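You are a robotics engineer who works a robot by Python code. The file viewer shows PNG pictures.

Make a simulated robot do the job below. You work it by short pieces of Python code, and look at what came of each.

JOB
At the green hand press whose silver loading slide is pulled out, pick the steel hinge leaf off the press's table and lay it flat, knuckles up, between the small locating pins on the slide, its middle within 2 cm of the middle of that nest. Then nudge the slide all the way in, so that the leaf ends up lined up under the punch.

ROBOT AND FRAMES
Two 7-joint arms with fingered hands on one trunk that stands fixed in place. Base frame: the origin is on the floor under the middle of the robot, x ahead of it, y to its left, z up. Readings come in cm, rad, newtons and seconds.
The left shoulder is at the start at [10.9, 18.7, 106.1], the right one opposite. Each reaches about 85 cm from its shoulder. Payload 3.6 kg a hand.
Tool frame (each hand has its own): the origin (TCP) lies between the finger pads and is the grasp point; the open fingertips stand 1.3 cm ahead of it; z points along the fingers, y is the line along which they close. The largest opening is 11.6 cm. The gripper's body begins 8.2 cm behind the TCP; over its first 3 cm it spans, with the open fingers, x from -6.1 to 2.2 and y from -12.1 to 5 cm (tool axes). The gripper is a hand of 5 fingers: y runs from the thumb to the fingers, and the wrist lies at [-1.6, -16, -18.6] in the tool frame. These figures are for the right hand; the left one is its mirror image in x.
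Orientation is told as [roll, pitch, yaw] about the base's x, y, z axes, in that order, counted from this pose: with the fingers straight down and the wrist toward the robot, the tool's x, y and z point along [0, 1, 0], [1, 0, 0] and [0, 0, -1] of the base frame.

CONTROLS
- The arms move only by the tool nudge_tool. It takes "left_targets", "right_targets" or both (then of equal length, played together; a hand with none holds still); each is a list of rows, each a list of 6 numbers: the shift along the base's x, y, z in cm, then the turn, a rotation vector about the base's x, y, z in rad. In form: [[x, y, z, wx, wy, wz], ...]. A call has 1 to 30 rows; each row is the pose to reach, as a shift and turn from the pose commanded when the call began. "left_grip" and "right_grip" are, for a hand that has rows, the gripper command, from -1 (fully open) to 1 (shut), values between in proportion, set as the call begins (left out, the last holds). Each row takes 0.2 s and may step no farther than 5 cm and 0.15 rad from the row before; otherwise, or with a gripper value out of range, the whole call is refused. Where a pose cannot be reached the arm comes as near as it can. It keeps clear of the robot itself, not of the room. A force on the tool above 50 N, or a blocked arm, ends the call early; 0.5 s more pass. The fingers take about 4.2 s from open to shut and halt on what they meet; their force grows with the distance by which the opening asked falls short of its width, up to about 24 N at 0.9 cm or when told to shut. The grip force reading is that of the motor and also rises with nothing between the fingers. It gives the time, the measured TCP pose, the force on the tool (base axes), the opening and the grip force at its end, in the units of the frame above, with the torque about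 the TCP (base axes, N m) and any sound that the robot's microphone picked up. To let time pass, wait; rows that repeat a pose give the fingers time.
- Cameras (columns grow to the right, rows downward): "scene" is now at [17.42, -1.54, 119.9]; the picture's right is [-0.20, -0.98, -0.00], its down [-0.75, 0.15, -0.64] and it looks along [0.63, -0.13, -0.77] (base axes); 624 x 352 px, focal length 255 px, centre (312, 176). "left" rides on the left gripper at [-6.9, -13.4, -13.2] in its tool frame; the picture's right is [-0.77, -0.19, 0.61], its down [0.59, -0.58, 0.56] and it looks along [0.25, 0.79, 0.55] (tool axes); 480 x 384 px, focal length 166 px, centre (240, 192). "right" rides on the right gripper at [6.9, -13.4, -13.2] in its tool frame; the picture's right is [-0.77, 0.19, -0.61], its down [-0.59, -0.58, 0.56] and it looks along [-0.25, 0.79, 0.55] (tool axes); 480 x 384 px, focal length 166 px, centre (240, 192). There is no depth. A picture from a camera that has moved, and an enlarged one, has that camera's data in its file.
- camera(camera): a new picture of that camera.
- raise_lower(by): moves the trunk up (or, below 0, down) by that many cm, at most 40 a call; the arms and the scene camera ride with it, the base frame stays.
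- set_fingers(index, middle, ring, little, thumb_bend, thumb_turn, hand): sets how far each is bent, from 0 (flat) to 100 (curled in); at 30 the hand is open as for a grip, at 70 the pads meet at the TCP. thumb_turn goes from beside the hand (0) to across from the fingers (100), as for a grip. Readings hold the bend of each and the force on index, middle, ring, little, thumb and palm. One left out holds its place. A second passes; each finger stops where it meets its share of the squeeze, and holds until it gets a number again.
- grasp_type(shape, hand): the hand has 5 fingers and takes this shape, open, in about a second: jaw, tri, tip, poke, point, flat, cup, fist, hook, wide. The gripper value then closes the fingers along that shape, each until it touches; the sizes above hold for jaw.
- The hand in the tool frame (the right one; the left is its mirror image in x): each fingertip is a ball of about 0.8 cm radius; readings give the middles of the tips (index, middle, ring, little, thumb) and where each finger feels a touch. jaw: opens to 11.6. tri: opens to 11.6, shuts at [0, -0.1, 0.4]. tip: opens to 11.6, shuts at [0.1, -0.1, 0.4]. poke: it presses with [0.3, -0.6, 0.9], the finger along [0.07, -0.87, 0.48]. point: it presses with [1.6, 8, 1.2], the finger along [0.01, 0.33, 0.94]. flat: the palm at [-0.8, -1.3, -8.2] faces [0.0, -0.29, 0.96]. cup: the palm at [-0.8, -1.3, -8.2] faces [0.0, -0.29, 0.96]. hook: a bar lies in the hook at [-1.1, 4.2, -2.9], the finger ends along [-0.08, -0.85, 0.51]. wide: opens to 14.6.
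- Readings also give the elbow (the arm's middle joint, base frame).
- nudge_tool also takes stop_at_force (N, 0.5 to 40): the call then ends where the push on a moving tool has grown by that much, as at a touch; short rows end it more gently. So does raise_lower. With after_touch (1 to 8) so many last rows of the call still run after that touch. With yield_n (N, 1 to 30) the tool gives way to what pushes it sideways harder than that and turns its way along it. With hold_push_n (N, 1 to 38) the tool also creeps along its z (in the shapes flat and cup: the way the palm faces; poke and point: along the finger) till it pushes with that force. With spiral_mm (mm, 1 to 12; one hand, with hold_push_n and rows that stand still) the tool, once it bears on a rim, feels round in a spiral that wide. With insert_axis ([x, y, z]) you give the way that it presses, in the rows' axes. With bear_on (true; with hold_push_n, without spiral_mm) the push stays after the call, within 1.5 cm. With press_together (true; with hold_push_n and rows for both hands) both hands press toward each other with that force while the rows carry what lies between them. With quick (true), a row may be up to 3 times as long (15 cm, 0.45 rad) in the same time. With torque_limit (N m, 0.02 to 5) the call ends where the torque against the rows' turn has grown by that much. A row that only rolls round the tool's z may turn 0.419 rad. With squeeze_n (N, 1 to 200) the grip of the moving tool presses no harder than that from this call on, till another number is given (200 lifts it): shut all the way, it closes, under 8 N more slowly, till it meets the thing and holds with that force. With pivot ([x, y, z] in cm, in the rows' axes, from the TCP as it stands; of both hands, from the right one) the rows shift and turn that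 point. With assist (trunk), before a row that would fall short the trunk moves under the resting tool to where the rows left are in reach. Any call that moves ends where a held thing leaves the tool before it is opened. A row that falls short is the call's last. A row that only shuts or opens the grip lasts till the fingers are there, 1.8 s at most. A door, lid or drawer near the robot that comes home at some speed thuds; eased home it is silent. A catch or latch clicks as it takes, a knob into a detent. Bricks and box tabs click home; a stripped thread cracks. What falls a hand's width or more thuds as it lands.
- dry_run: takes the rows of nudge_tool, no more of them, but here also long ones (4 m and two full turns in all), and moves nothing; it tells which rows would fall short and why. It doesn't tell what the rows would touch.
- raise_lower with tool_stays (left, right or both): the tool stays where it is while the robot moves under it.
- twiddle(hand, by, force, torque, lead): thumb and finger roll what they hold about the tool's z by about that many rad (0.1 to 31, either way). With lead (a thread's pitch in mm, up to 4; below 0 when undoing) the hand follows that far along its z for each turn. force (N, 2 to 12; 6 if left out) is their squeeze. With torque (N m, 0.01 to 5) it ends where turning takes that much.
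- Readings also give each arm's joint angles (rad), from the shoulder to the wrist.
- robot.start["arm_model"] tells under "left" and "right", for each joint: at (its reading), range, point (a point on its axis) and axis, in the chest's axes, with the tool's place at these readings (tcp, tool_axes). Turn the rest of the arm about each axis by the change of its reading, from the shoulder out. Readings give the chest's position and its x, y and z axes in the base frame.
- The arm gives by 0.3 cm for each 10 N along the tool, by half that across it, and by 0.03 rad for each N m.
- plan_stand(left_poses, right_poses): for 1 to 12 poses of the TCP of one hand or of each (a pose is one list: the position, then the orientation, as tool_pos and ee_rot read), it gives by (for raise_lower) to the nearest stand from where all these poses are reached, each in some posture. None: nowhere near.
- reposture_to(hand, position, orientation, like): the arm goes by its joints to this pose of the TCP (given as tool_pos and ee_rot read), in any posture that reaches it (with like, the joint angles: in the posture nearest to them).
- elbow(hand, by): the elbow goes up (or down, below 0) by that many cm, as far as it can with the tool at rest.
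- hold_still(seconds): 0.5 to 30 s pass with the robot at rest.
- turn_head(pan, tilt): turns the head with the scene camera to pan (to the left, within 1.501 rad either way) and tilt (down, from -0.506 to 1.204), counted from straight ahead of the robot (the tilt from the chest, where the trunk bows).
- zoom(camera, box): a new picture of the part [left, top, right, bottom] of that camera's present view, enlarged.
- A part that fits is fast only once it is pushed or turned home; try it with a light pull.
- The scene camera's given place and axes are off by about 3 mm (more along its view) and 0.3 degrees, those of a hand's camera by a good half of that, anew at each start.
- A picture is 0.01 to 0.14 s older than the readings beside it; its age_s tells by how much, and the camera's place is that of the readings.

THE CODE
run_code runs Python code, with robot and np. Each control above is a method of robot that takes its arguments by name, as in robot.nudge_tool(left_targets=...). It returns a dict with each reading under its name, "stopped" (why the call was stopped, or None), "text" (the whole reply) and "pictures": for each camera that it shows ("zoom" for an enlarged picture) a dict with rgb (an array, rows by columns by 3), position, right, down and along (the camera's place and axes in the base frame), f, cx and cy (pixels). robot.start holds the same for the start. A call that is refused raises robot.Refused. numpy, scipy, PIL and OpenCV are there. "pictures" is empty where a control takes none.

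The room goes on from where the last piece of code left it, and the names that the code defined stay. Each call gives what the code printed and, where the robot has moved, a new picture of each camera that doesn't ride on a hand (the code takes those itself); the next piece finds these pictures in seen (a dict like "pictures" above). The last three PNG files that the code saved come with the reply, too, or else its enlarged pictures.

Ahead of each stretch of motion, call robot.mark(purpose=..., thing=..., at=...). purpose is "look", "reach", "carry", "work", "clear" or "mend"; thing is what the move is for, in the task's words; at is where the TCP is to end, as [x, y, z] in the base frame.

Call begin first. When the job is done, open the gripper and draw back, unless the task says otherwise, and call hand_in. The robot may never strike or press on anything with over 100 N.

Request:
begin()

```text
The code runs in /workdir/runs/start0.
time: 0.0
left_tool_pos: [60.91, 5.05, 103.78]
left_ee_rot: [-0.002, -0.002, 0.001]
left_ft_force: [0.4, -0.3, -0.7]
left_torque: [0.0, 0.0, 0.0]
left_width: 11.56
left_grasp_force: 0.1
left_shape: jaw
left_bend: [30.0, 30.0, 30.0, 30.0, 30.0, 98.0]
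left_finger forces: [0.1, 0.0, 0.0, 0.1, 0.1, 0.1]
left_fingertips: [[-0.92, 6.6, 0.55], [1.01, 6.68, 0.53], [2.76, 6.58, -0.01], [4.41, 6.61, -2.03], [-0.05, -6.71, 0.32]]
left_joint angles: [1.499, 0.642, -0.45, 1.902, 0.682, -2.009, 0.937]
left_elbow: [40.81, 27.35, 102.42]
right_tool_pos: [45.63, -41.84, 98.72]
right_ee_rot: [0.0, 0.001, 0.001]
right_ft_force: [0.4, -0.2, 0.4]
right_torque: [-0.03, -0.01, 0.03]
right_width: 11.59
right_grasp_force: 0.0
right_shape: jaw
right_bend: [30.0, 30.0, 30.0, 30.0, 30.0, 98.0]
right_finger forces: [0.0, 0.0, 0.0, 0.1, 0.0, 0.0]
right_fingertips: [[0.88, 6.54, 0.51], [-1.0, 6.58, 0.47], [-2.85, 6.68, 0.01], [-4.36, 6.61, -2.02], [-0.05, -6.66, 0.43]]
right_joint angles: [-0.325, 1.417, 1.047, 2.11, 1.459, -1.276, 0.361]
right_elbow: [5.37, -50.27, 103.5]
trunk travel left (down, up): [-24.4, 51.8]
chest position: [6.62, 0.12, 105.25]
chest axes: [[0.9756, 0.0005, -0.2196], [-0.0004, 1.0, 0.0003], [0.2196, -0.0002, 0.9756]]
head pan, tilt: [-0.199, 0.876]
at 0 s; pictures: scene
```

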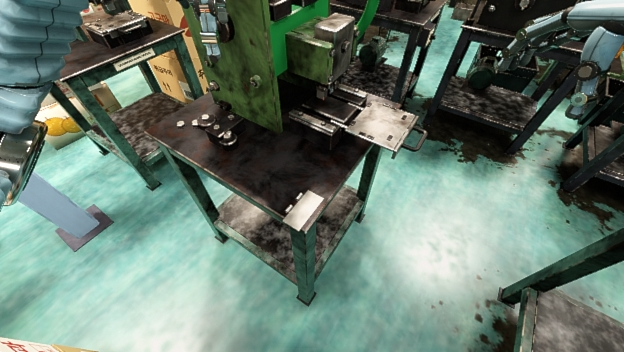

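```python
from PIL import Image
print(robot.start.keys())
p=robot.start['pictures']['scene']
print({k:v for k,v in p.items() if k!='rgb'})
def save(p,name,s=1):
    im=Image.fromarray(np.asarray(p['rgb']).astype(np.uint8))
    if s!=1: im=im.resize((int(im.width*s),int(im.height*s)),Image.LANCZOS)
    im.save(name)
save(p,'a.png',2.5)
z1=robot.zoom(camera='scene',box=[265,175,345,245])['pictures']['zoom']
z2=robot.zoom(camera='scene',box=[280,65,440,170])['pictures']['zoom']
for z in (z1,z2): print({k:v for k,v in z.items() if k!='rgb'}, z['rgb'].shape)
save(z1,'z1.png',2);save(z2,'z2.png',2)
print(robot.start['arm_model'])
```

```text
dict_keys(['stopped', 'text', 'time', 'left_tool_pos', 'left_ee_rot', 'left_ft_force', 'left_torque', 'left_width', 'left_grasp_force', 'left_shape', 'left_bend', 'left_finger forces', 'left_fingertips', 'left_joint angles', 'left_elbow', 'right_tool_pos', 'right_ee_rot', 'right_ft_force', 'right_torque', 'right_width', 'right_grasp_force', 'right_shape', 'right_bend', 'right_finger forces', 'right_fingertips', 'right_joint angles', 'right_elbow', 'trunk travel left (down, up)', 'chest position', 'chest axes', 'head pan, tilt', 'pictures', 'arm_model'])
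{'position': array([ 17.42,  -1.54, 119.9 ]), 'right': array([-1.966e-01, -9.805e-01, -2.000e-04]), 'down': array([-0.754 ,  0.1513, -0.6392]), 'along': array([ 0.6267, -0.1255, -0.769 ]), 'f': 255.2, 'cx': 312.0, 'cy': 176.0, 'age_s': 0.041}
{'position': array([ 17.42,  -1.54, 119.9 ]), 'right': array([-1.966e-01, -9.805e-01, -2.000e-04]), 'down': array([-0.754 ,  0.1513, -0.6392]), 'along': array([ 0.6267, -0.1255, -0.769 ]), 'f': 1283.2, 'cx': 347.2, 'cy': 5.0, 'age_s': 0.041} (352, 624, 3)
{'position': array([ 17.42,  -1.54, 119.9 ]), 'right': array([-1.966e-01, -9.805e-01, -2.000e-04]), 'down': array([-0.754 ,  0.1513, -0.6392]), 'along': array([ 0.6267, -0.1255, -0.769 ]), 'f': 855.5, 'cx': 151.1, 'cy': 372.1, 'age_s': 0.041} (352, 624, 3)
{'left': {'at': [1.49837, 0.64141, -0.45099, 1.90311, 0.68225, -2.00957, 0.93724], 'range': [[-1.15192, 2.96706], [-0.40143, 2.56563], [-2.56563, 2.56563], [0.03491, 2.51327], [-2.86234, 2.86234], [-2.00713, 2.00713], [-3.00197, 3.00197]], 'point': [[1.96, 12.49, 0.0], [3.97, 18.74, 1.78], [12.76, 21.92, 2.1], [33.9, 27.44, 4.97], [35.7, 21.03, 11.98], [33.59, 6.75, 25.21], [38.38, 6.75, 22.51]], 'axis': [[0.0, -0.9554, -0.2953], [0.0719, -0.2945, 0.9529], [-0.9398, -0.34, -0.0341], [0.2693, -0.6755, -0.6864], [0.1077, 0.7294, -0.6755], [-0.3945, -0.5924, -0.7025], [-0.8719, -0.0001, 0.4897]], 'slides': [False, False, False, False, False, False, False], 'tcp': [53.3, 5.13, 10.54], 'tool_axes': [[-0.0003, 1.0, -0.0003], [0.9756, 0.0004, 0.2195], [0.2195, -0.0002, -0.9756]]}, 'right': {'at': [-0.32515, 1.41738, 1.0465, 2.11028, 1.45857, -1.27531, 0.36216], 'range': [[-1.15192, 2.96706], [-0.40143, 2.56563], [-2.56563, 2.56563], [0.03491, 2.51327], [-2.86234, 2.86234], [-2.00713, 2.00713], [-3.00197, 3.00197]], 'point': [[1.96, -12.43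, 0.01], [1.32, -19.2, 0.11], [0.01, -28.39, -1.11], [-0.94, -50.38, -2.03], [6.17, -49.99, 4.51], [19.72, -43.33, 16.98], [24.51, -43.34, 14.29]], 'axis': [[-0.0002, -0.9553, 0.2958], [-0.9477, 0.0946, 0.3049], [-0.14, -0.9815, -0.1307], [-0.6768, -0.0015, 0.7362], [0.692, 0.3399, 0.6369], [0.1739, -0.9347, 0.31], [0.8718, -0.0003, -0.4899]], 'slides': [False, False, False, False, False, False, False], 'tcp': [39.43, -41.72, 2.31], 'tool_axes': [[-0.0004, 1.0, -0.0012], [0.9757, 0.0006, 0.2193], [0.2193, -0.0011, -0.9757]]}}
at 0 s; pictures: a.png, z1.png, z2.png
```

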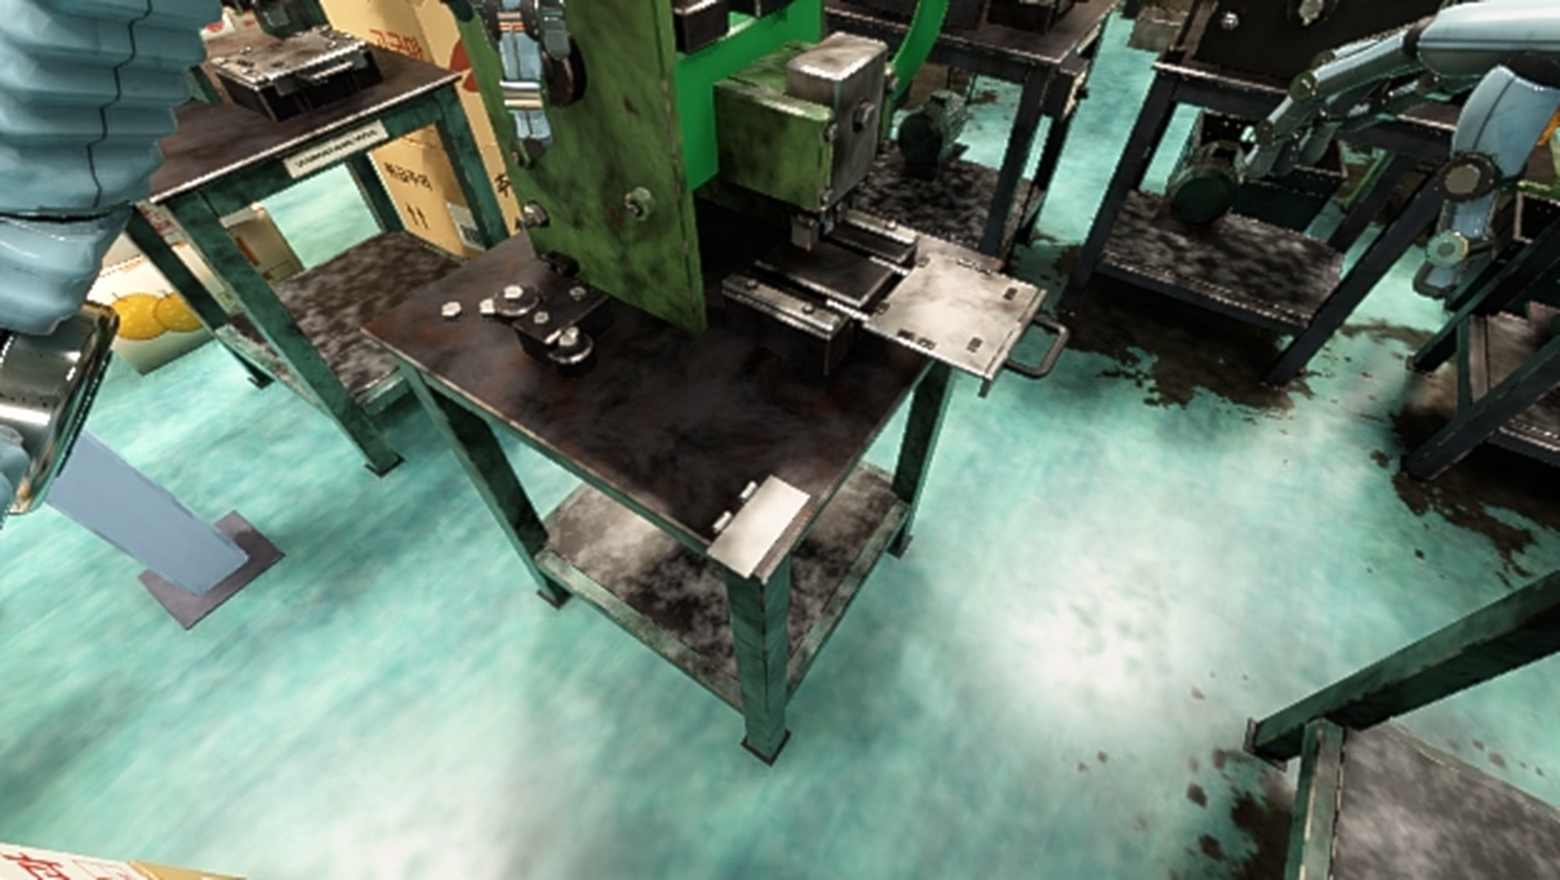

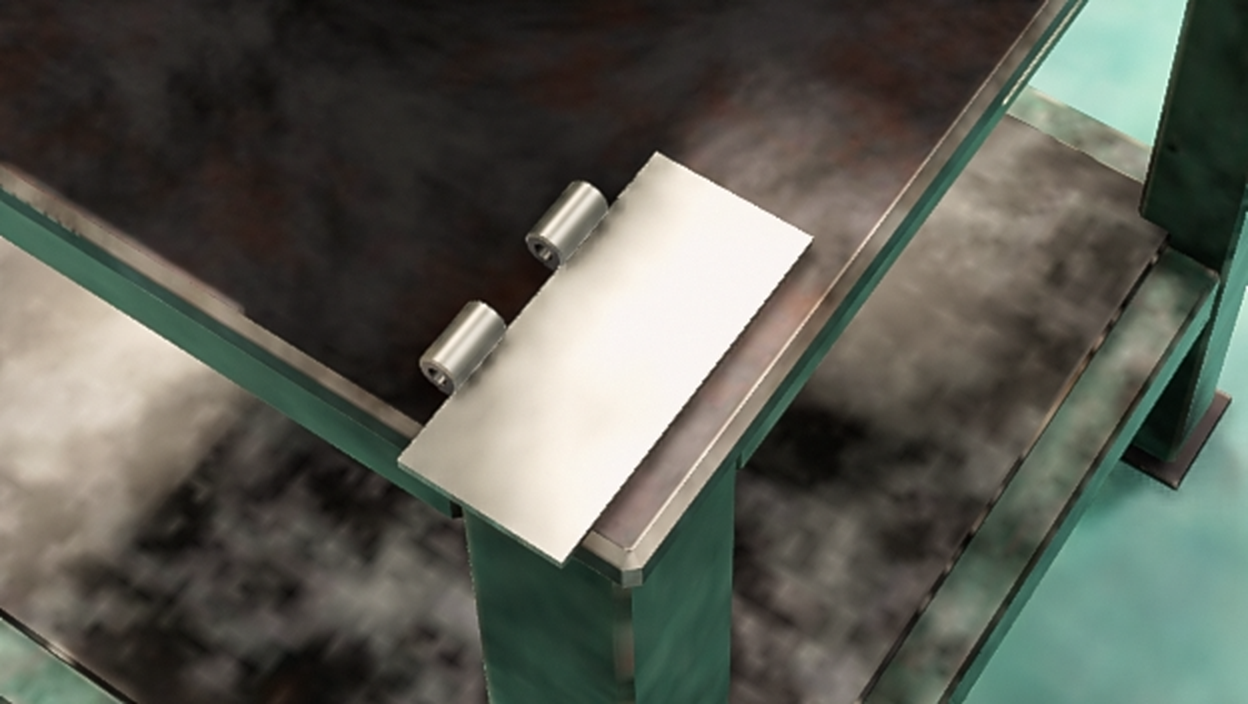

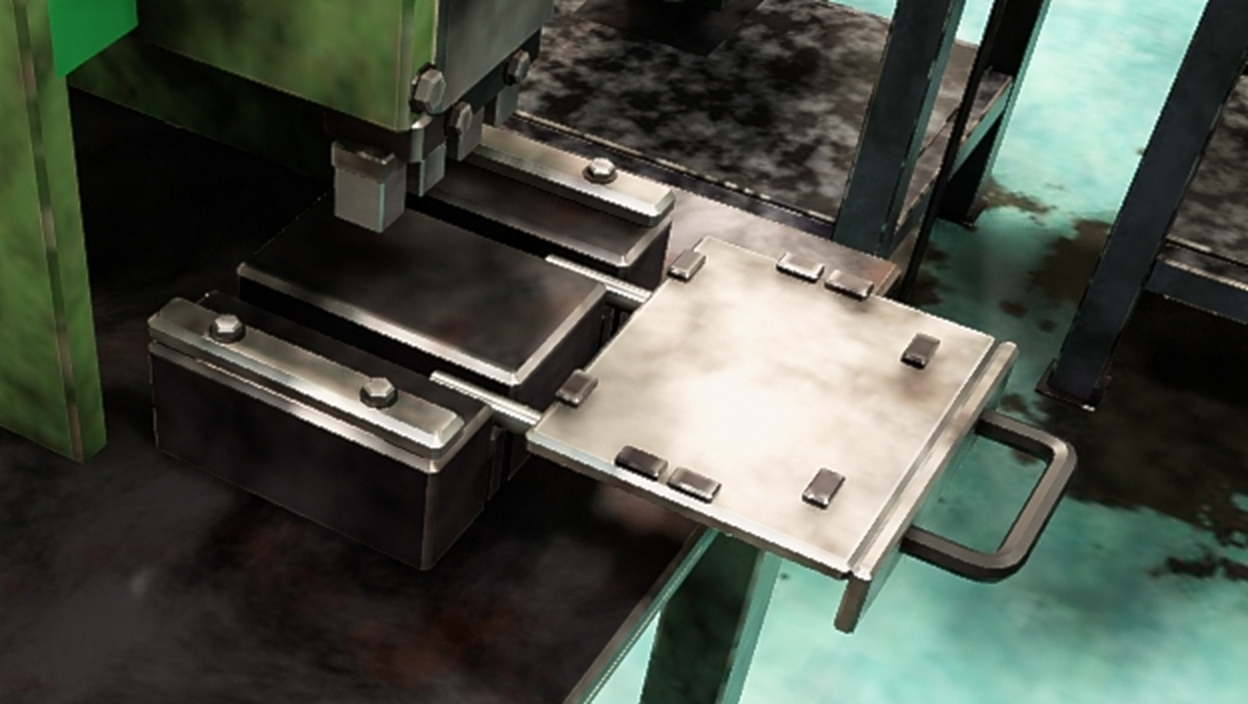

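```python
cl=robot.camera(camera='left')['pictures']['left']
cr=robot.camera(camera='right')['pictures']['right']
for z in (cl,cr): print({k:v for k,v in z.items() if k!='rgb'}, z['rgb'].shape)
save(cl,'l.png',2.5);save(cr,'r.png',2.5)
```

```text
{'position': array([ 47.65,  -1.7 , 116.94]), 'right': array([-0.1851, -0.7691, -0.6116]), 'down': array([-0.5779,  0.5887, -0.5652]), 'along': array([ 0.7948,  0.2488, -0.5535]), 'f': 165.7, 'cx': 240.0, 'cy': 192.0, 'age_s': 0.042} (384, 480, 3)
{'position': array([ 32.21, -34.77, 111.93]), 'right': array([ 0.1877, -0.7684,  0.6118]), 'down': array([-0.5773, -0.5902, -0.5643]), 'along': array([ 0.7947, -0.2473, -0.5543]), 'f': 165.7, 'cx': 240.0, 'cy': 192.0, 'age_s': 0.035} (384, 480, 3)
at 0 s; pictures: l.png, r.png
```

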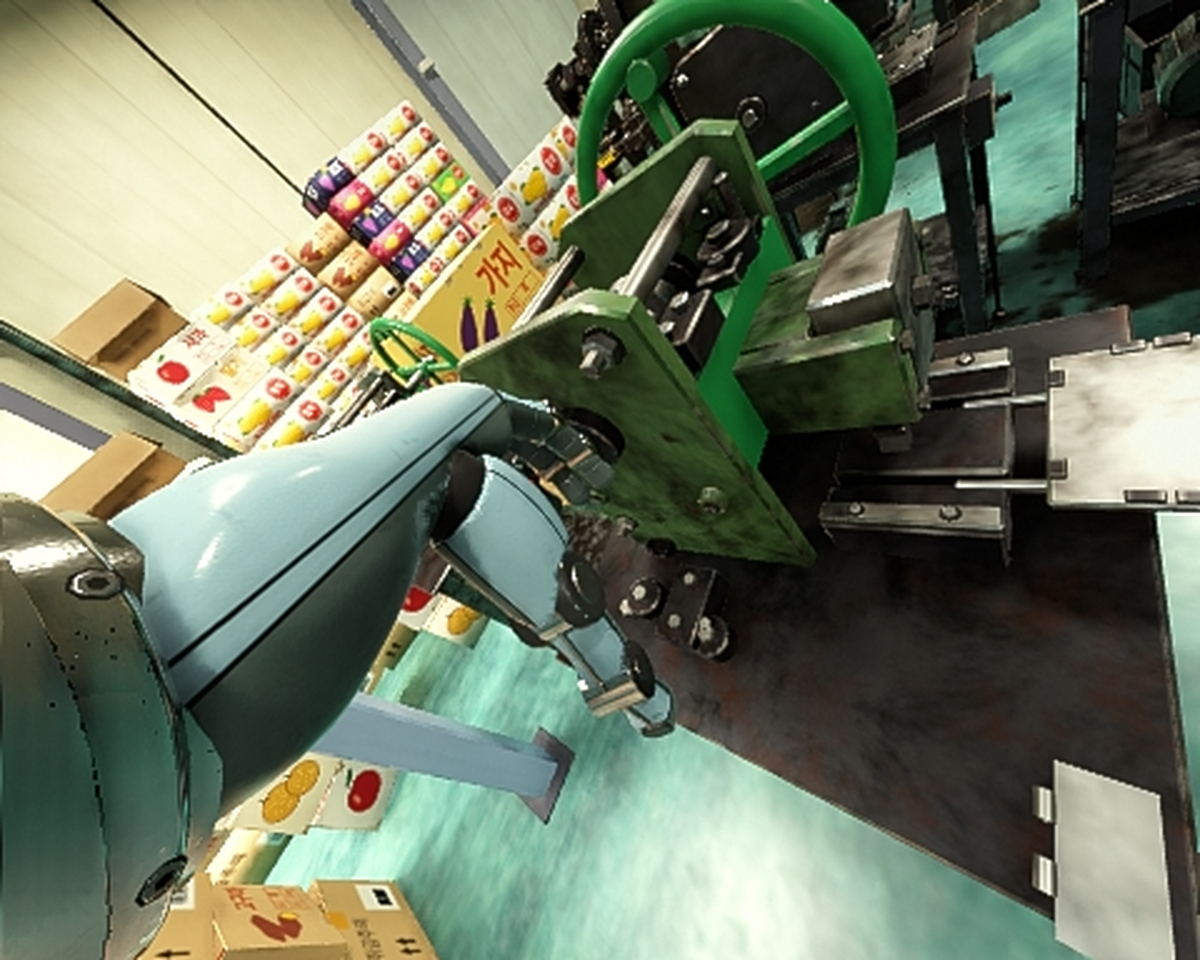

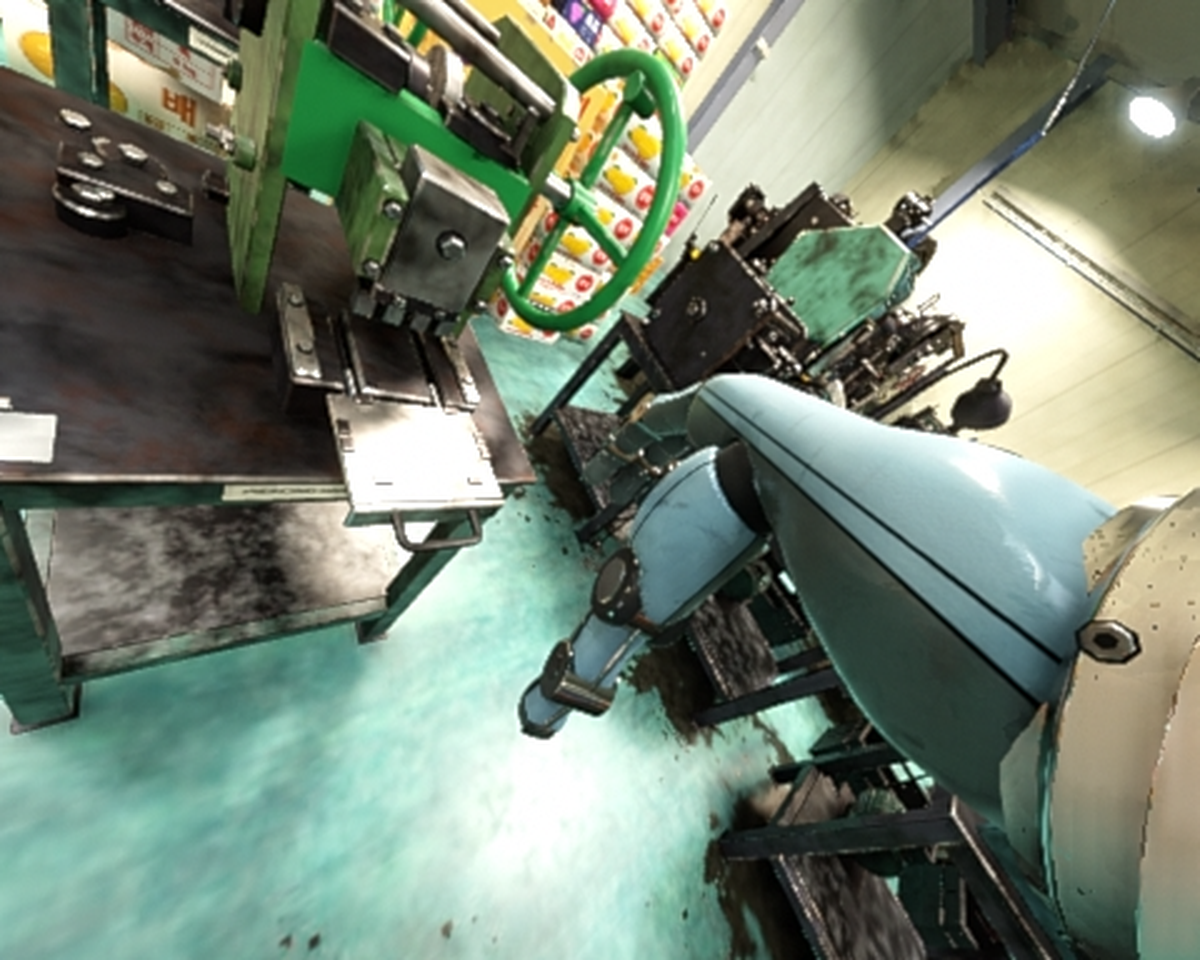

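```python
zl1=robot.zoom(camera='left',box=[380,294,480,384])['pictures']['zoom']
zl2=robot.zoom(camera='left',box=[370,120,480,220])['pictures']['zoom']
zr2=robot.zoom(camera='right',box=[115,145,215,225])['pictures']['zoom']
for z in (zl1,zl2,zr2): print({k:v for k,v in z.items() if k!='rgb'}, z['rgb'].shape)
save(zl1,'zl1.png',2);save(zl2,'zl2.png',2);save(zr2,'zr2.png',2)
```

```text
{'position': array([ 47.65,  -1.7 , 116.94]), 'right': array([-0.1851, -0.7691, -0.6116]), 'down': array([-0.5779,  0.5887, -0.5652]), 'along': array([ 0.7948,  0.2488, -0.5535]), 'f': 706.9, 'cx': -544.0, 'cy': -435.2, 'age_s': 0.042} (384, 480, 3)
{'position': array([ 47.65,  -1.7 , 116.94]), 'right': array([-0.1851, -0.7691, -0.6116]), 'down': array([-0.5779,  0.5887, -0.5652]), 'along': array([ 0.7948,  0.2488, -0.5535]), 'f': 636.3, 'cx': -441.6, 'cy': 276.5, 'age_s': 0.042} (384, 480, 3)
{'position': array([ 32.21, -34.77, 111.93]), 'right': array([ 0.1877, -0.7684,  0.6118]), 'down': array([-0.5773, -0.5902, -0.5643]), 'along': array([ 0.7947, -0.2473, -0.5543]), 'f': 795.3, 'cx': 600.0, 'cy': 225.6, 'age_s': 0.035} (384, 480, 3)
at 0 s; pictures: zl1.png, zl2.png, zr2.png
```

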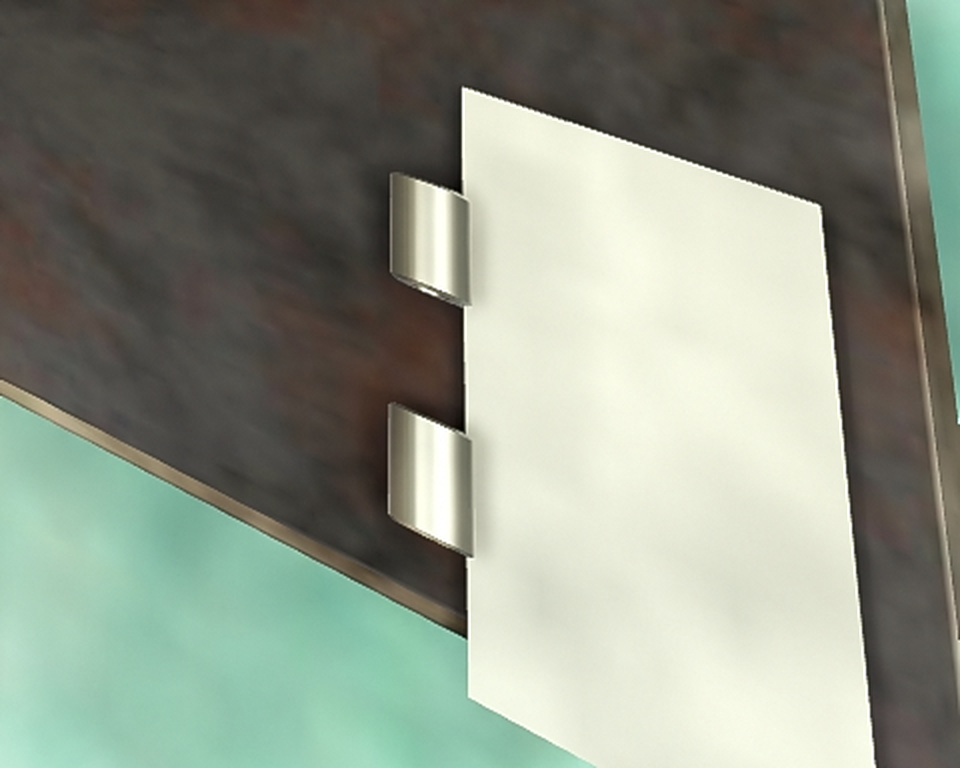

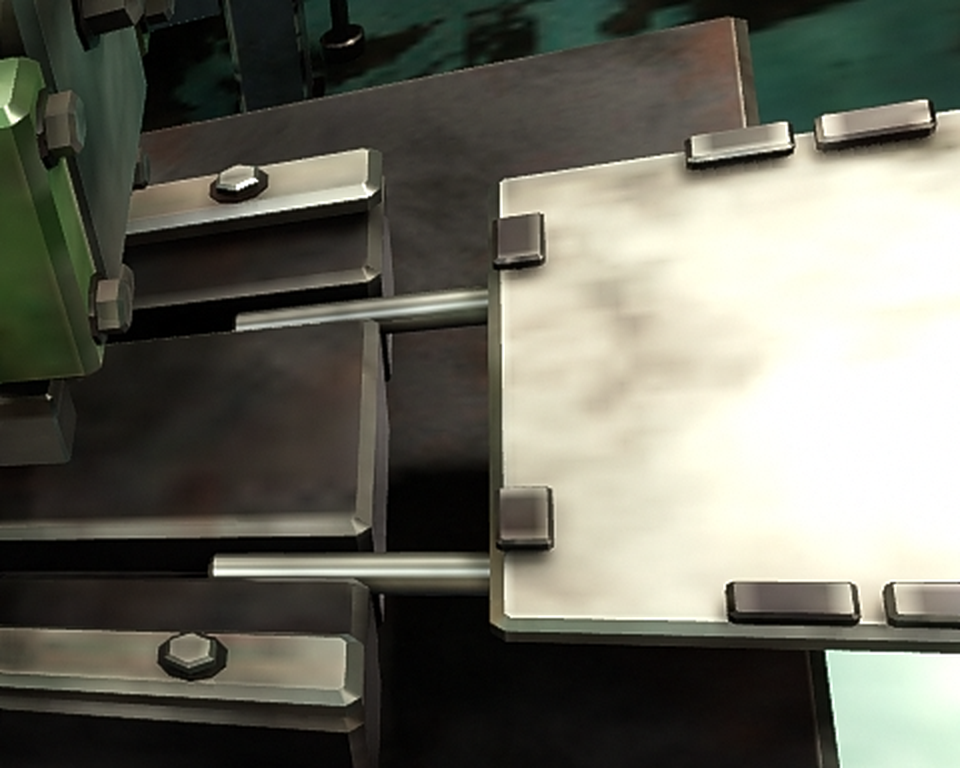

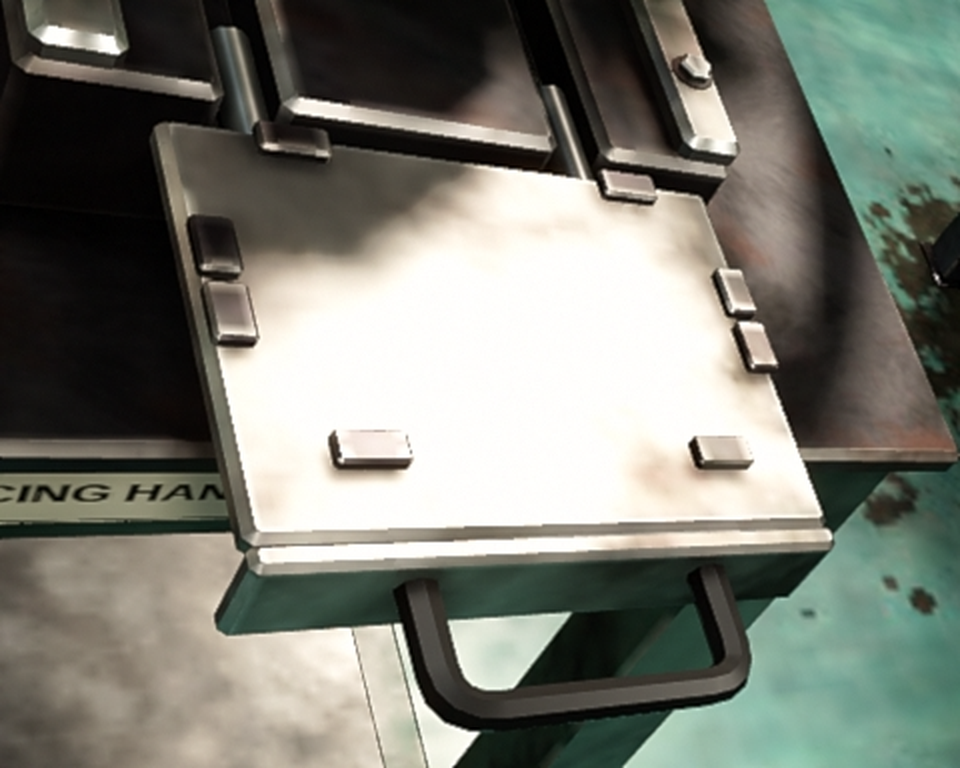

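```python
zr1=robot.zoom(camera='right',box=[0,140,80,204])['pictures']['zoom']
z3=robot.zoom(camera='scene',box=[334,98,438,160])['pictures']['zoom']
zr3=robot.zoom(camera='right',box=[100,80,220,176])['pictures']['zoom']
for z in (zr1,z3,zr3): print({k:v for k,v in z.items() if k!='rgb'}, z['rgb'].shape)
save(zr1,'zr1.png',2);save(z3,'z3.png',2);save(zr3,'zr3.png',2)
```

```text
{'position': array([ 32.21, -34.77, 111.93]), 'right': array([ 0.1877, -0.7684,  0.6118]), 'down': array([-0.5773, -0.5902, -0.5643]), 'along': array([ 0.7947, -0.2473, -0.5543]), 'f': 994.1, 'cx': 1440.0, 'cy': 312.0, 'age_s': 0.035} (384, 480, 3)
{'position': array([ 17.42,  -1.54, 119.9 ]), 'right': array([-1.966e-01, -9.805e-01, -2.000e-04]), 'down': array([-0.754 ,  0.1513, -0.6392]), 'along': array([ 0.6267, -0.1255, -0.769 ]), 'f': 1448.7, 'cx': -108.1, 'cy': 442.8, 'age_s': 0.041} (352, 624, 3)
{'position': array([ 32.21, -34.77, 111.93]), 'right': array([ 0.1877, -0.7684,  0.6118]), 'down': array([-0.5773, -0.5902, -0.5643]), 'along': array([ 0.7947, -0.2473, -0.5543]), 'f': 662.8, 'cx': 560.0, 'cy': 448.0, 'age_s': 0.035} (384, 480, 3)
at 0 s; pictures: zr1.png, z3.png, zr3.png
```

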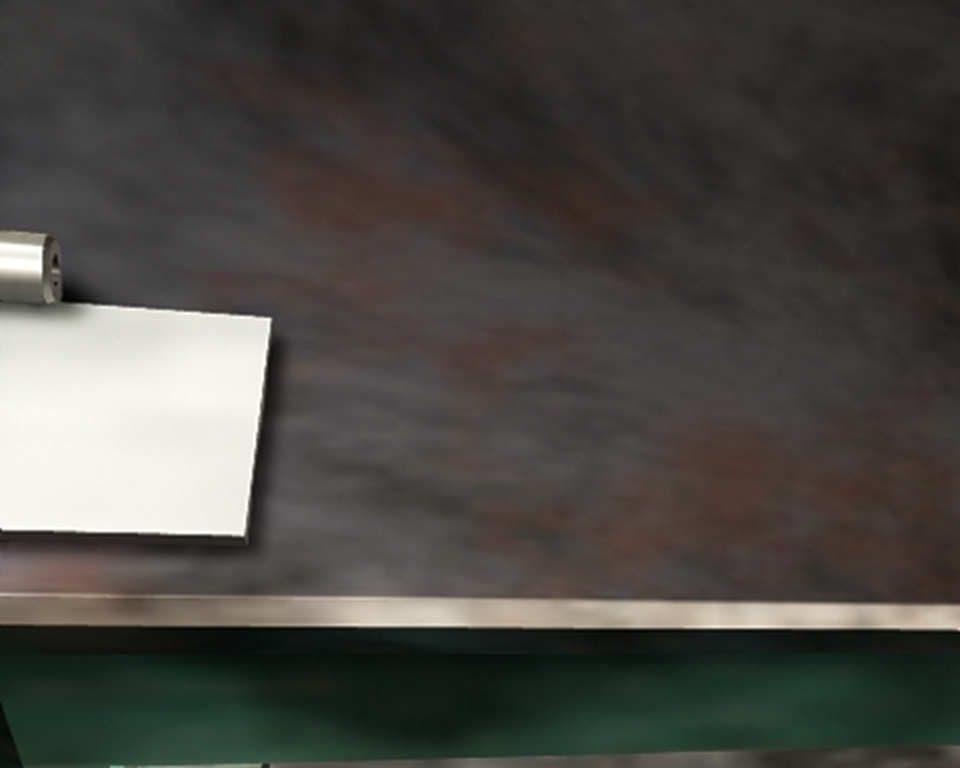

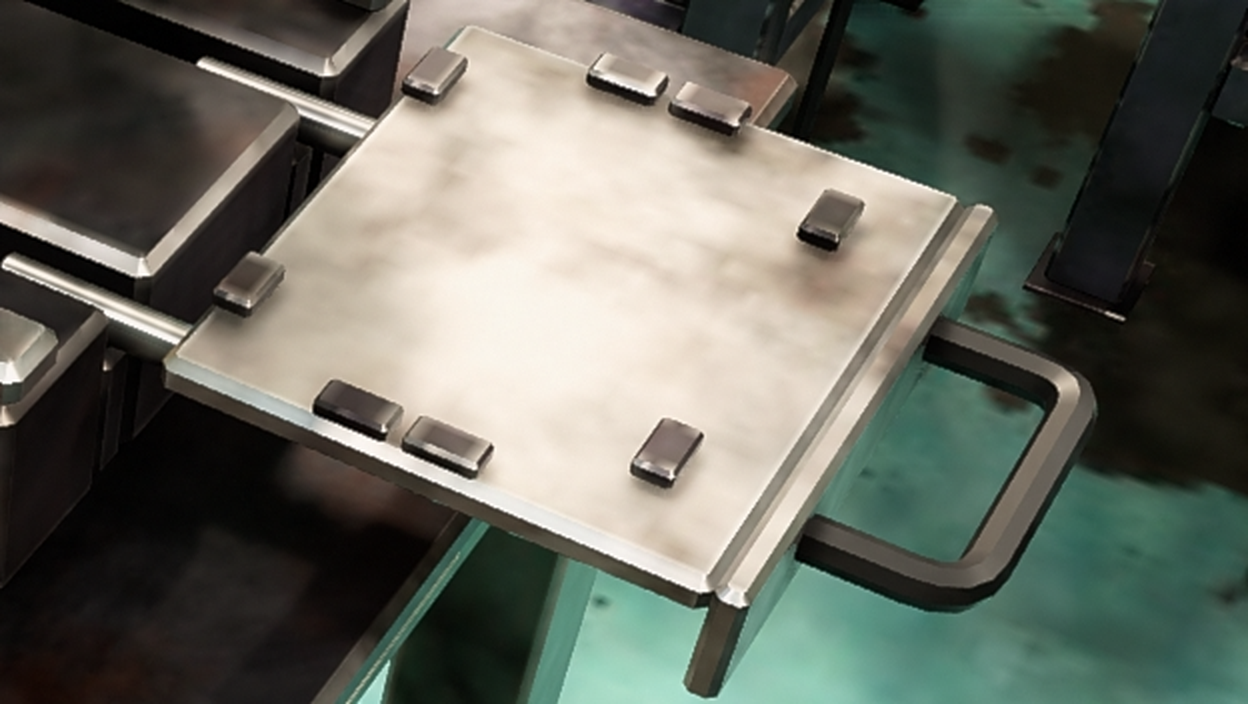

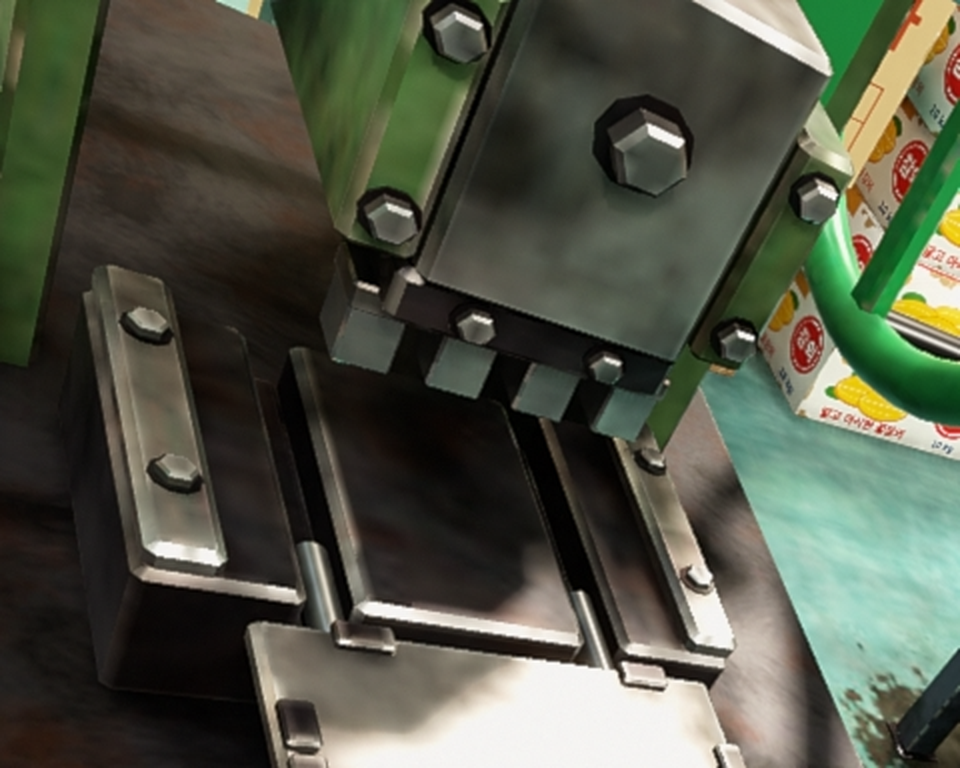

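```python
np.set_printoptions(precision=2,suppress=True)
def ray(p,u,v,s=2):
    u=u/s;v=v/s
    d=p['along']+p['right']*(u-p['cx'])/p['f']+p['down']*(v-p['cy'])/p['f']
    return np.array(p['position'],float),d/np.linalg.norm(d)
def tri(*obs):
    A=np.zeros((3,3));b=np.zeros(3);rs=[]
    for o in obs:
        c,d=ray(*o);M=np.eye(3)-np.outer(d,d);A+=M;b+=M@c;rs.append((c,M))
    x=np.linalg.solve(A,b)
    return x,[round(float(np.linalg.norm(M@(x-c))),2) for c,M in rs]
def onz(p,u,v,z,s=2):
    c,d=ray(p,u,v,s);return c+d*(z-c[2])/d[2]
def proj(p,x,s=2):
    d=np.array(x)-p['position'];a=d@p['along']
    return np.array([p['cx']+p['f']*(d@p['right'])/a,p['cy']+p['f']*(d@p['down'])/a])*s
P={}
for n,o in dict(A=[(z1,657,152),(zl1,463,87),(zr1,271,318)],B=[(z1,813,237),(zl1,821,205),(zr1,245,537)],D=[(z1,398,461),(zl1,468,696)],
 bn=[(z3,250,280),(zl2,526,515),(zr2,292,137)],bf=[(z3,436,70),(zl2,520,237),(zr2,628,184)],
 sn1=[(z3,358,403),(zl2,793,600),(zr2,215,243)],sn2=[(z3,448,442),(zr2,231,310)],
 sf1=[(z3,628,73),(zl2,740,140),(zr2,735,290)],sf2=[(z3,710,103),(zl2,876,120),(zr2,756,343)],
 fn=[(z3,668,448),(zr2,372,444)],ff=[(z3,832,214),(zr2,723,448)],
 c_bn=[(z3,177,356),(zl2,506,617),(zr2,171,125)],c_bf=[(z3,470,27),(zl2,503,180),(zr2,701,196)],
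 c_fn=[(z3,708,575),(zr2,254,532)],c_ff=[(z3,953,198),(zr2,822,518)],
 tab_far=[(z3,787,72),(zl2,733,17),(zr2,952,451)]).items():
    P[n],e=tri(*o);print(n,P[n],e)
```

```text
A [53.06 -7.47 71.07] [0.31, 0.35, 0.36]
B [ 50.01 -10.55  70.99] [0.31, 0.36, 0.36]
D [46.41 -0.53 70.48] [0.2, 0.2]
bn [ 66.77 -21.75  78.15] [0.43, 0.36, 0.32]
bf [ 73.59 -28.55  78.14] [0.48, 0.36, 0.31]
sn1 [ 62.29 -22.84  78.08] [0.43, 0.36, 0.34]
sn2 [ 60.   -24.4   78.77] [0.1, 0.1]
sf1 [ 72.58 -33.1   78.1 ] [0.48, 0.35, 0.34]
sf2 [ 71.09 -34.61  78.09] [0.47, 0.34, 0.31]
fn [ 58.88 -28.85  78.85] [0.06, 0.06]
ff [ 65.41 -35.46  78.98] [0.09, 0.09]
c_bn [ 65.12 -19.62  77.62] [0.44, 0.37, 0.31]
c_bf [ 75.81 -30.31  77.69] [0.47, 0.35, 0.28]
c_fn [ 55.41 -28.39  78.49] [0.09, 0.09]
c_ff [ 66.02 -38.91  78.42] [0.13, 0.13]
tab_far [ 81.26 -43.12  70.8 ] [0.52, 0.37, 0.44]
at 0 s; pictures: none, as the robot has not moved
```

```python
from scipy.optimize import least_squares
from scipy.spatial.transform import Rotation as Rot
for q in (z1,z2,z3,p): q['cam']='scene'
for q in (zl1,zl2,cl): q['cam']='left'
for q in (zr1,zr2,zr3,cr): q['cam']='right'
OBS=dict(A=[(z1,657,152),(zl1,463,87),(zr1,271,318)],B=[(z1,813,237),(zl1,821,205),(zr1,245,537)],D=[(z1,398,461),(zl1,468,696)],C=[(z1,562,562)],
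 bn=[(z3,250,280),(zl2,526,515),(zr2,292,137)],bf=[(z3,436,70),(zl2,520,237),(zr2,628,184)],
 sn1=[(z3,358,403),(zl2,793,600),(zr2,215,243)],sn2=[(z3,448,442),(zr2,231,310)],
 sf1=[(z3,628,73),(zl2,740,140),(zr2,735,290)],sf2=[(z3,710,103),(zl2,876,120),(zr2,756,343)],
 fn=[(z3,668,448),(zr2,372,444)],ff=[(z3,832,214),(zr2,723,448)],
 c_bn=[(z3,177,356),(zl2,506,617),(zr2,171,125)],c_bf=[(z3,470,27),(zl2,503,180),(zr2,701,196)],
 c_fn=[(z3,708,575),(zr2,254,532)],c_ff=[(z3,953,198),(zr2,822,518)],
 tab_far=[(z3,787,72),(zl2,733,17),(zr2,952,451)])
P['C']=onz(z1,562,562,71)
GROUPS=[['A','B','C','D'],['bn','bf','sn1','sn2','sf1','sf2','fn','ff'],['c_bn','c_bf','c_fn','c_ff']]
CAMS=['scene','left','right']
def corr(q,c):
    R=np.array([q['right'],q['down'],q['along']]).T
    R2=R@Rot.from_rotvec(c[3:6]).as_matrix()
    o=dict(q);o['position']=q['position']+R@c[:3];o['right'],o['down'],o['along']=R2.T
    return o
SIG={'scene':np.array([.3,.3,.5,.0052,.0052,.0052]),'left':np.array([.2,.2,.3,.0035,.0035,.0035]),'right':np.array([.2,.2,.3,.0035,.0035,.0035])}
def BA():
    names=list(OBS)
    def res(x):
        C={c:x[6*i:6*i+6] for i,c in enumerate(CAMS)}
        X={n:x[18+3*i:21+3*i] for i,n in enumerate(names)}
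        r=[]
        for n in names:
            for q,u,v in OBS[n]:
                r+=list((proj(corr(q,C[q['cam']]),X[n])-[u,v])/2.0)
        for g in GROUPS:
            zs=np.array([X[n][2] for n in g]);r+=list((zs-zs.mean())/0.02)
        for c in CAMS: r+=list(C[c]/SIG[c])
        return np.array(r)
    x0=np.concatenate([np.zeros(18)]+[P[n] for n in names])
    s=least_squares(res,x0,x_scale=np.concatenate([SIG[c] for c in CAMS]+[np.ones(3*len(names))]))
    cov=np.linalg.inv(s.jac.T@s.jac);sd=np.sqrt(np.diag(cov))
    C={c:s.x[6*i:6*i+6] for i,c in enumerate(CAMS)}
    X={n:s.x[18+3*i:21+3*i] for i,n in enumerate(names)}
    print('cost',s.cost,len(s.fun))
    for c in CAMS: print(c,C[c][:3],np.degrees(C[c][3:]))
    for i,n in enumerate(names): print(n,X[n],sd[18+3*i:21+3*i])
    return C,X
CC,X=BA()
print('len',np.linalg.norm(X['A']-X['D']),np.linalg.norm(X['B']-X['C']),'wid',np.linalg.norm(X['A']-X['B']),np.linalg.norm(X['C']-X['D']))
zh=robot.zoom(camera='scene',box=[480,10,624,130])['pictures']['zoom'];zh['cam']='scene'
zh2=robot.zoom(camera='right',box=[190,220,290,300])['pictures']['zoom'];zh2['cam']='right'
from PIL import ImageDraw
R0=np.array([[0,1,0],[1,0,0],[0,0,-1.]]).T
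def toolR(rpy): return Rot.from_euler('xyz',rpy).as_matrix()@R0
def tips(r,h='right'): return np.array(r[h+'_tool_pos'])+np.array(r[h+'_fingertips'])@toolR(r[h+'_ee_rot']).T
def drawballs(q,pts,name,rad=0.8,s=2):
    im=Image.fromarray(q['rgb'].astype(np.uint8));im=im.resize((im.width*s,im.height*s),Image.LANCZOS);d=ImageDraw.Draw(im)
    q2=corr(q,CC[q['cam']])
    for x in pts:
        c=np.array(x)-q2['position'];L=np.linalg.norm(c);c/=L
        a=np.cross(c,[0,0,1.]);a/=np.linalg.norm(a);b=np.cross(c,a)
        d.line([tuple(proj(q2,x+rad*(a*np.cos(t)+b*np.sin(t)),s)) for t in np.linspace(0,2*np.pi,40)],fill=(255,0,0))
    im.save(name)
drawballs(zh,tips(robot.start),'zh.png');drawballs(zh2,tips(robot.start),'zh2.png')
```

```text
cost 10.482302916209226 120
scene [-0.28  0.06  0.15] [-0.17 -0.15 -0.12]
left [ 0.04 -0.01 -0.29] [-0.09  0.02  0.15]
right [ 0.05 -0.01  0.2 ] [0.05 0.11 0.02]
A [53.08 -7.35 70.8 ] [0.26 0.18 0.43]
B [ 50.   -10.45  70.79] [0.24 0.17 0.43]
D [46.08 -0.34 70.79] [0.23 0.21 0.43]
C [43.   -3.42 70.79] [0.22 0.19 0.43]
bn [ 66.84 -21.7   77.92] [0.35 0.17 0.37]
bf [ 73.67 -28.51  77.92] [0.4  0.2  0.37]
sn1 [ 62.32 -22.77  77.92] [0.31 0.17 0.37]
sn2 [ 60.8  -24.29  77.92] [0.31 0.18 0.37]
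sf1 [ 72.62 -33.05  77.92] [0.4  0.23 0.37]
sf2 [ 71.1  -34.55  77.92] [0.39 0.23 0.37]
fn [ 59.72 -28.84  77.92] [0.3  0.19 0.37]
ff [ 66.53 -35.63  77.92] [0.35 0.24 0.37]
c_bn [ 65.18 -19.55  77.44] [0.33 0.17 0.37]
c_bf [ 75.9  -30.28  77.45] [0.42 0.22 0.37]
c_fn [ 56.25 -28.39  77.45] [0.28 0.19 0.37]
c_ff [ 67.08 -39.11  77.44] [0.36 0.26 0.37]
tab_far [ 81.26 -43.02  70.68] [0.51 0.33 0.46]
len 9.911152752500659 9.923998598630307 wid 4.371353352350547 4.3610431197913595
at 0 s; pictures: zh.png, zh2.png
```

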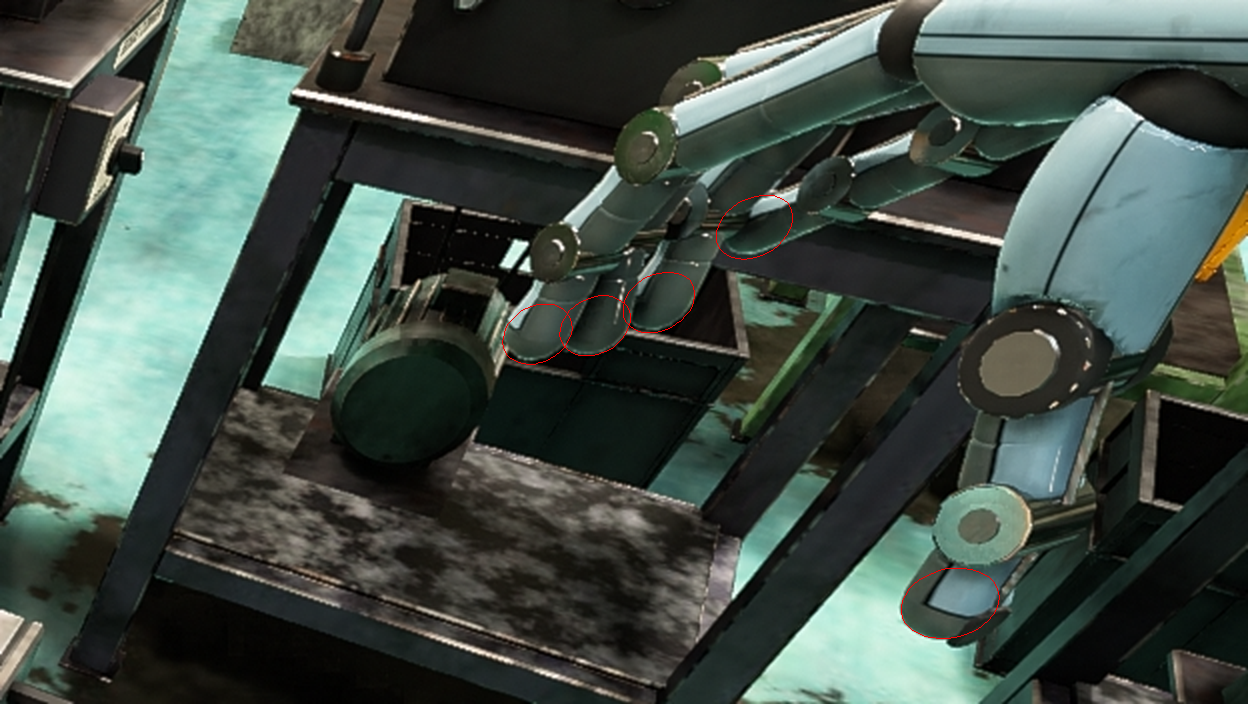

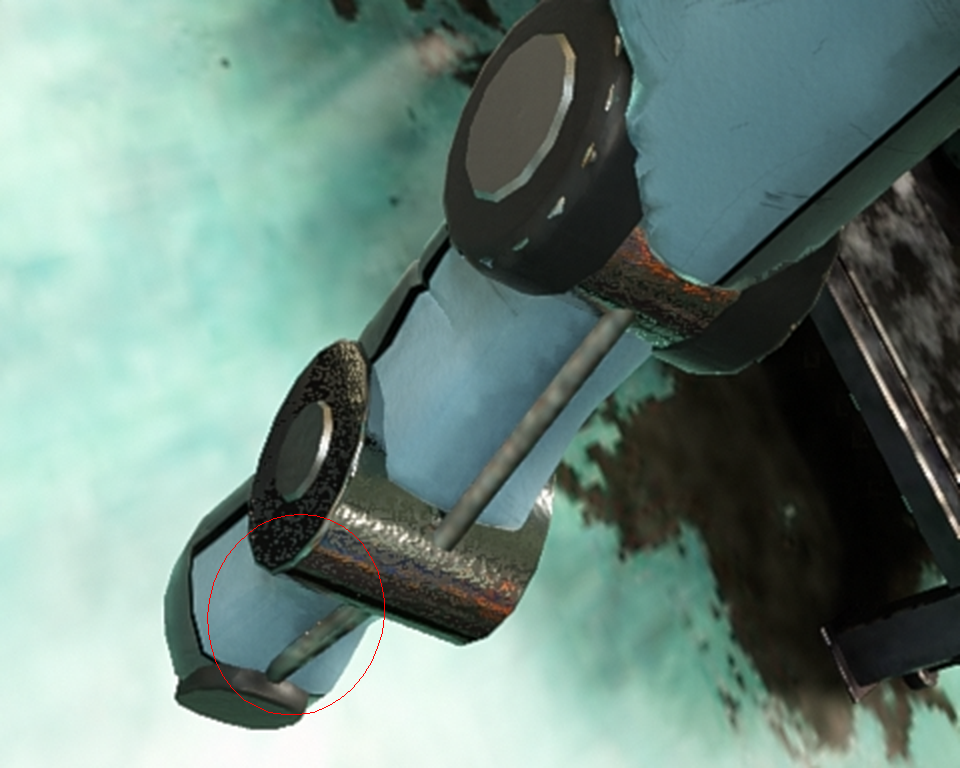

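```python
def cq(q): return corr(q,CC[q['cam']])
U=np.array([1,-1,0])/2**.5;V=np.array([1,1,0])/2**.5;Z=np.array([0,0,1.])
LC=np.mean([X[n] for n in 'ABCD'],0);NC=np.mean([X[n] for n in GROUPS[1]],0)
def loc(x,o=None):
    o=LC if o is None else o
    d=np.array(x)-o;return np.array([d@U,d@V,d[2]])
def T(*o):
    x,e=tri(*[(cq(q),u,v) for q,u,v in o]);return x,e
print('LC',LC,'NC',NC)
for n,o in dict(k_near_near=[(z1,437,376),(zl1,431,536)],k_far_near=[(z1,543,251),(zl1,430,292)],k_far_far=[(zr1,55,268),(zl1,430,186)]).items():
    x,e=T(*o);print(n,loc(x),e)
# thickness
for zz in (0.2,0.25,0.3,0.4): print(zz,proj(cq(z1),X['C']-[0,0,zz]),proj(cq(zr1),X['B']-[0,0,zz]))
zt=LC[2]-0.25
for n,(q,u,v) in dict(e1=(z1,850,262),e2=(z1,628,550),e3=(zr1,245,597),e4=(zr1,900,604),e5=(zl1,880,0),e6=(zl1,957,768),l1=(z1,590,530),l2=(z1,422,425),l3=(zl1,0,378)).items(): print(n,loc(onz(cq(q),u,v,zt)))
print('nest')
for n in GROUPS[1]+GROUPS[2]: print(n,loc(X[n],NC))
for n,o in dict(h_near_root=[(z3,812,540),(zr2,417,592)],h_far_root=[(z3,935,338),(zr2,706,576)],h_near=[(z3,970,585),(zr2,460,705)],h_far=[(z3,1075,395),(zr2,733,675)],
  fr_top_n=[(z3,732,592),(zr2,255,557)],fr_bot_n=[(z3,708,696),(zr2,226,633)],
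  bol_n=[(z2,516,378),(zr2,294,100),(zl2,358,517)],bol_f=[(z2,598,285),(zr2,549,138),(zl2,365,323)],
  ram_top=[(p,789*.8,63*.8),(cl,807*.8,303*.8)],ram_top_front=[(p,839*.8,80*.8),(cl,891*.8,283*.8),(cr,416*.8,147*.8)],
  bolt=[(z2,430,88),(zr3,392,222),(zl2,118,302)],punch=[(z2,383,232),(zr3,331,359),(zl2,69,462)]).items():
    x,e=T(*o);print(n,loc(x,NC),e)
```

```text
LC [48.04 -5.39 70.79] NC [ 66.7  -28.67  77.92]
k_near_near [-2.9   2.65  0.23] [0.03, 0.03]
k_far_near [1.03 2.64 0.31] [0.01, 0.01]
k_far_far [2.9  2.63 0.28] [0.01, 0.01]
0.2 [562.39 566.47] [246.52 543.65]
0.25 [562.48 567.59] [246.91 545.55]
0.3 [562.58 568.7 ] [247.29 547.44]
0.4 [562.77 570.92] [248.06 551.22]
e1 [ 5.   -3.15 -0.25]
e2 [-3.86 -3.09 -0.25]
e3 [ 5.01 -3.17 -0.25]
e4 [12.12 -3.15 -0.25]
e5 [ 8.9  -3.13 -0.25]
e6 [-2.51 -3.   -0.25]
l1 [-3.92 -2.15 -0.25]
l2 [-3.88  2.4  -0.25]
l3 [-3.86  8.98 -0.25]
nest
bn [-4.83  5.03  0.  ]
bf [4.81 5.04 0.  ]
sn1 [-7.26  1.07 -0.  ]
sn2 [-7.27 -1.08 -0.  ]
sf1 [7.29 1.08 0.  ]
sf2 [ 7.27 -1.05  0.  ]
fn [-4.82 -5.05 -0.  ]
ff [ 4.81 -5.04  0.  ]
c_bn [-7.53  5.37 -0.48]
c_bf [ 7.65  5.37 -0.48]
c_fn [-7.59 -7.19 -0.47]
c_ff [ 7.65 -7.11 -0.48]
h_near_root [-3.94 -8.38 -1.61] [0.05, 0.05]
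h_far_root [ 4.02 -8.3  -1.64] [0.0, 0.0]
h_near [ -3.76 -11.71  -1.3 ] [0.05, 0.05]
h_far [  3.67 -11.6   -1.46] [0.04, 0.04]
fr_top_n [-7.69 -7.81 -0.5 ] [0.02, 0.02]
fr_bot_n [-7.56 -8.03 -3.6 ] [0.0, 0.0]
bol_n [-3.72  8.17 -1.64] [0.06, 0.07, 0.11]
bol_f [ 3.72  8.28 -1.71] [0.06, 0.06, 0.05]
ram_top [-3.53 17.61 20.01] [0.01, 0.01]
ram_top_front [-5.89 11.62 21.25] [0.62, 0.25, 0.57]
bolt [-5.7  11.72 10.49] [0.08, 0.08, 0.03]
punch [-5.28 13.75  3.77] [0.07, 0.04, 0.05]
at 0 s; pictures: none, as the robot has not moved
```

```python
cmdP=np.array(robot.start['right_tool_pos'],float);cmdR=Rot.identity()
def ori(a,b,yaw=45):
    return Rot.from_rotvec(U*np.radians(a))*Rot.from_rotvec(V*np.radians(b))*Rot.from_euler('z',yaw,degrees=True)
def row(Pp,R): return list(map(float,np.r_[np.array(Pp)-cmdP,(R*cmdR.inv()).as_rotvec()]))
def W(o,u,v,z): return o+U*u+V*v+Z*z
Rg=ori(6,7);Rp=ori(1,7)
seq=[(W(LC,-0.9,0.1,6),Rg),(W(LC,-0.9,0.1,1),Rg),(W(LC,-0.9,-1.1,1),Rg),(W(LC,0,-1.1,12),Rg),(W(NC,-0.9,0.3,5),Rp),(W(NC,-0.9,0.3,0.8),Rp),(W(NC,-0.9,0.3,4),Rp),(W(NC,-0.9,-19,4),Rp),(W(NC,-0.9,-19,-2),Rp),(W(NC,-0.9,-2,-2),Rp)]
r=robot.dry_run(right_targets=[row(*s) for s in seq]);print(r['text'])
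print(onz(cq(p),700*.8,330*.8,70.6))
```

```text
every row is in reach
right fingertips at the last pose, as now bent (base frame): [[68.6, -24.0, 75.7], [69.9, -25.3, 75.5], [71.2, -26.7, 75.8], [72.5, -28.0, 77.5], [59.8, -34.1, 75.5]]
[75.49 -3.16 70.6 ]
at 0 s; pictures: scene
```

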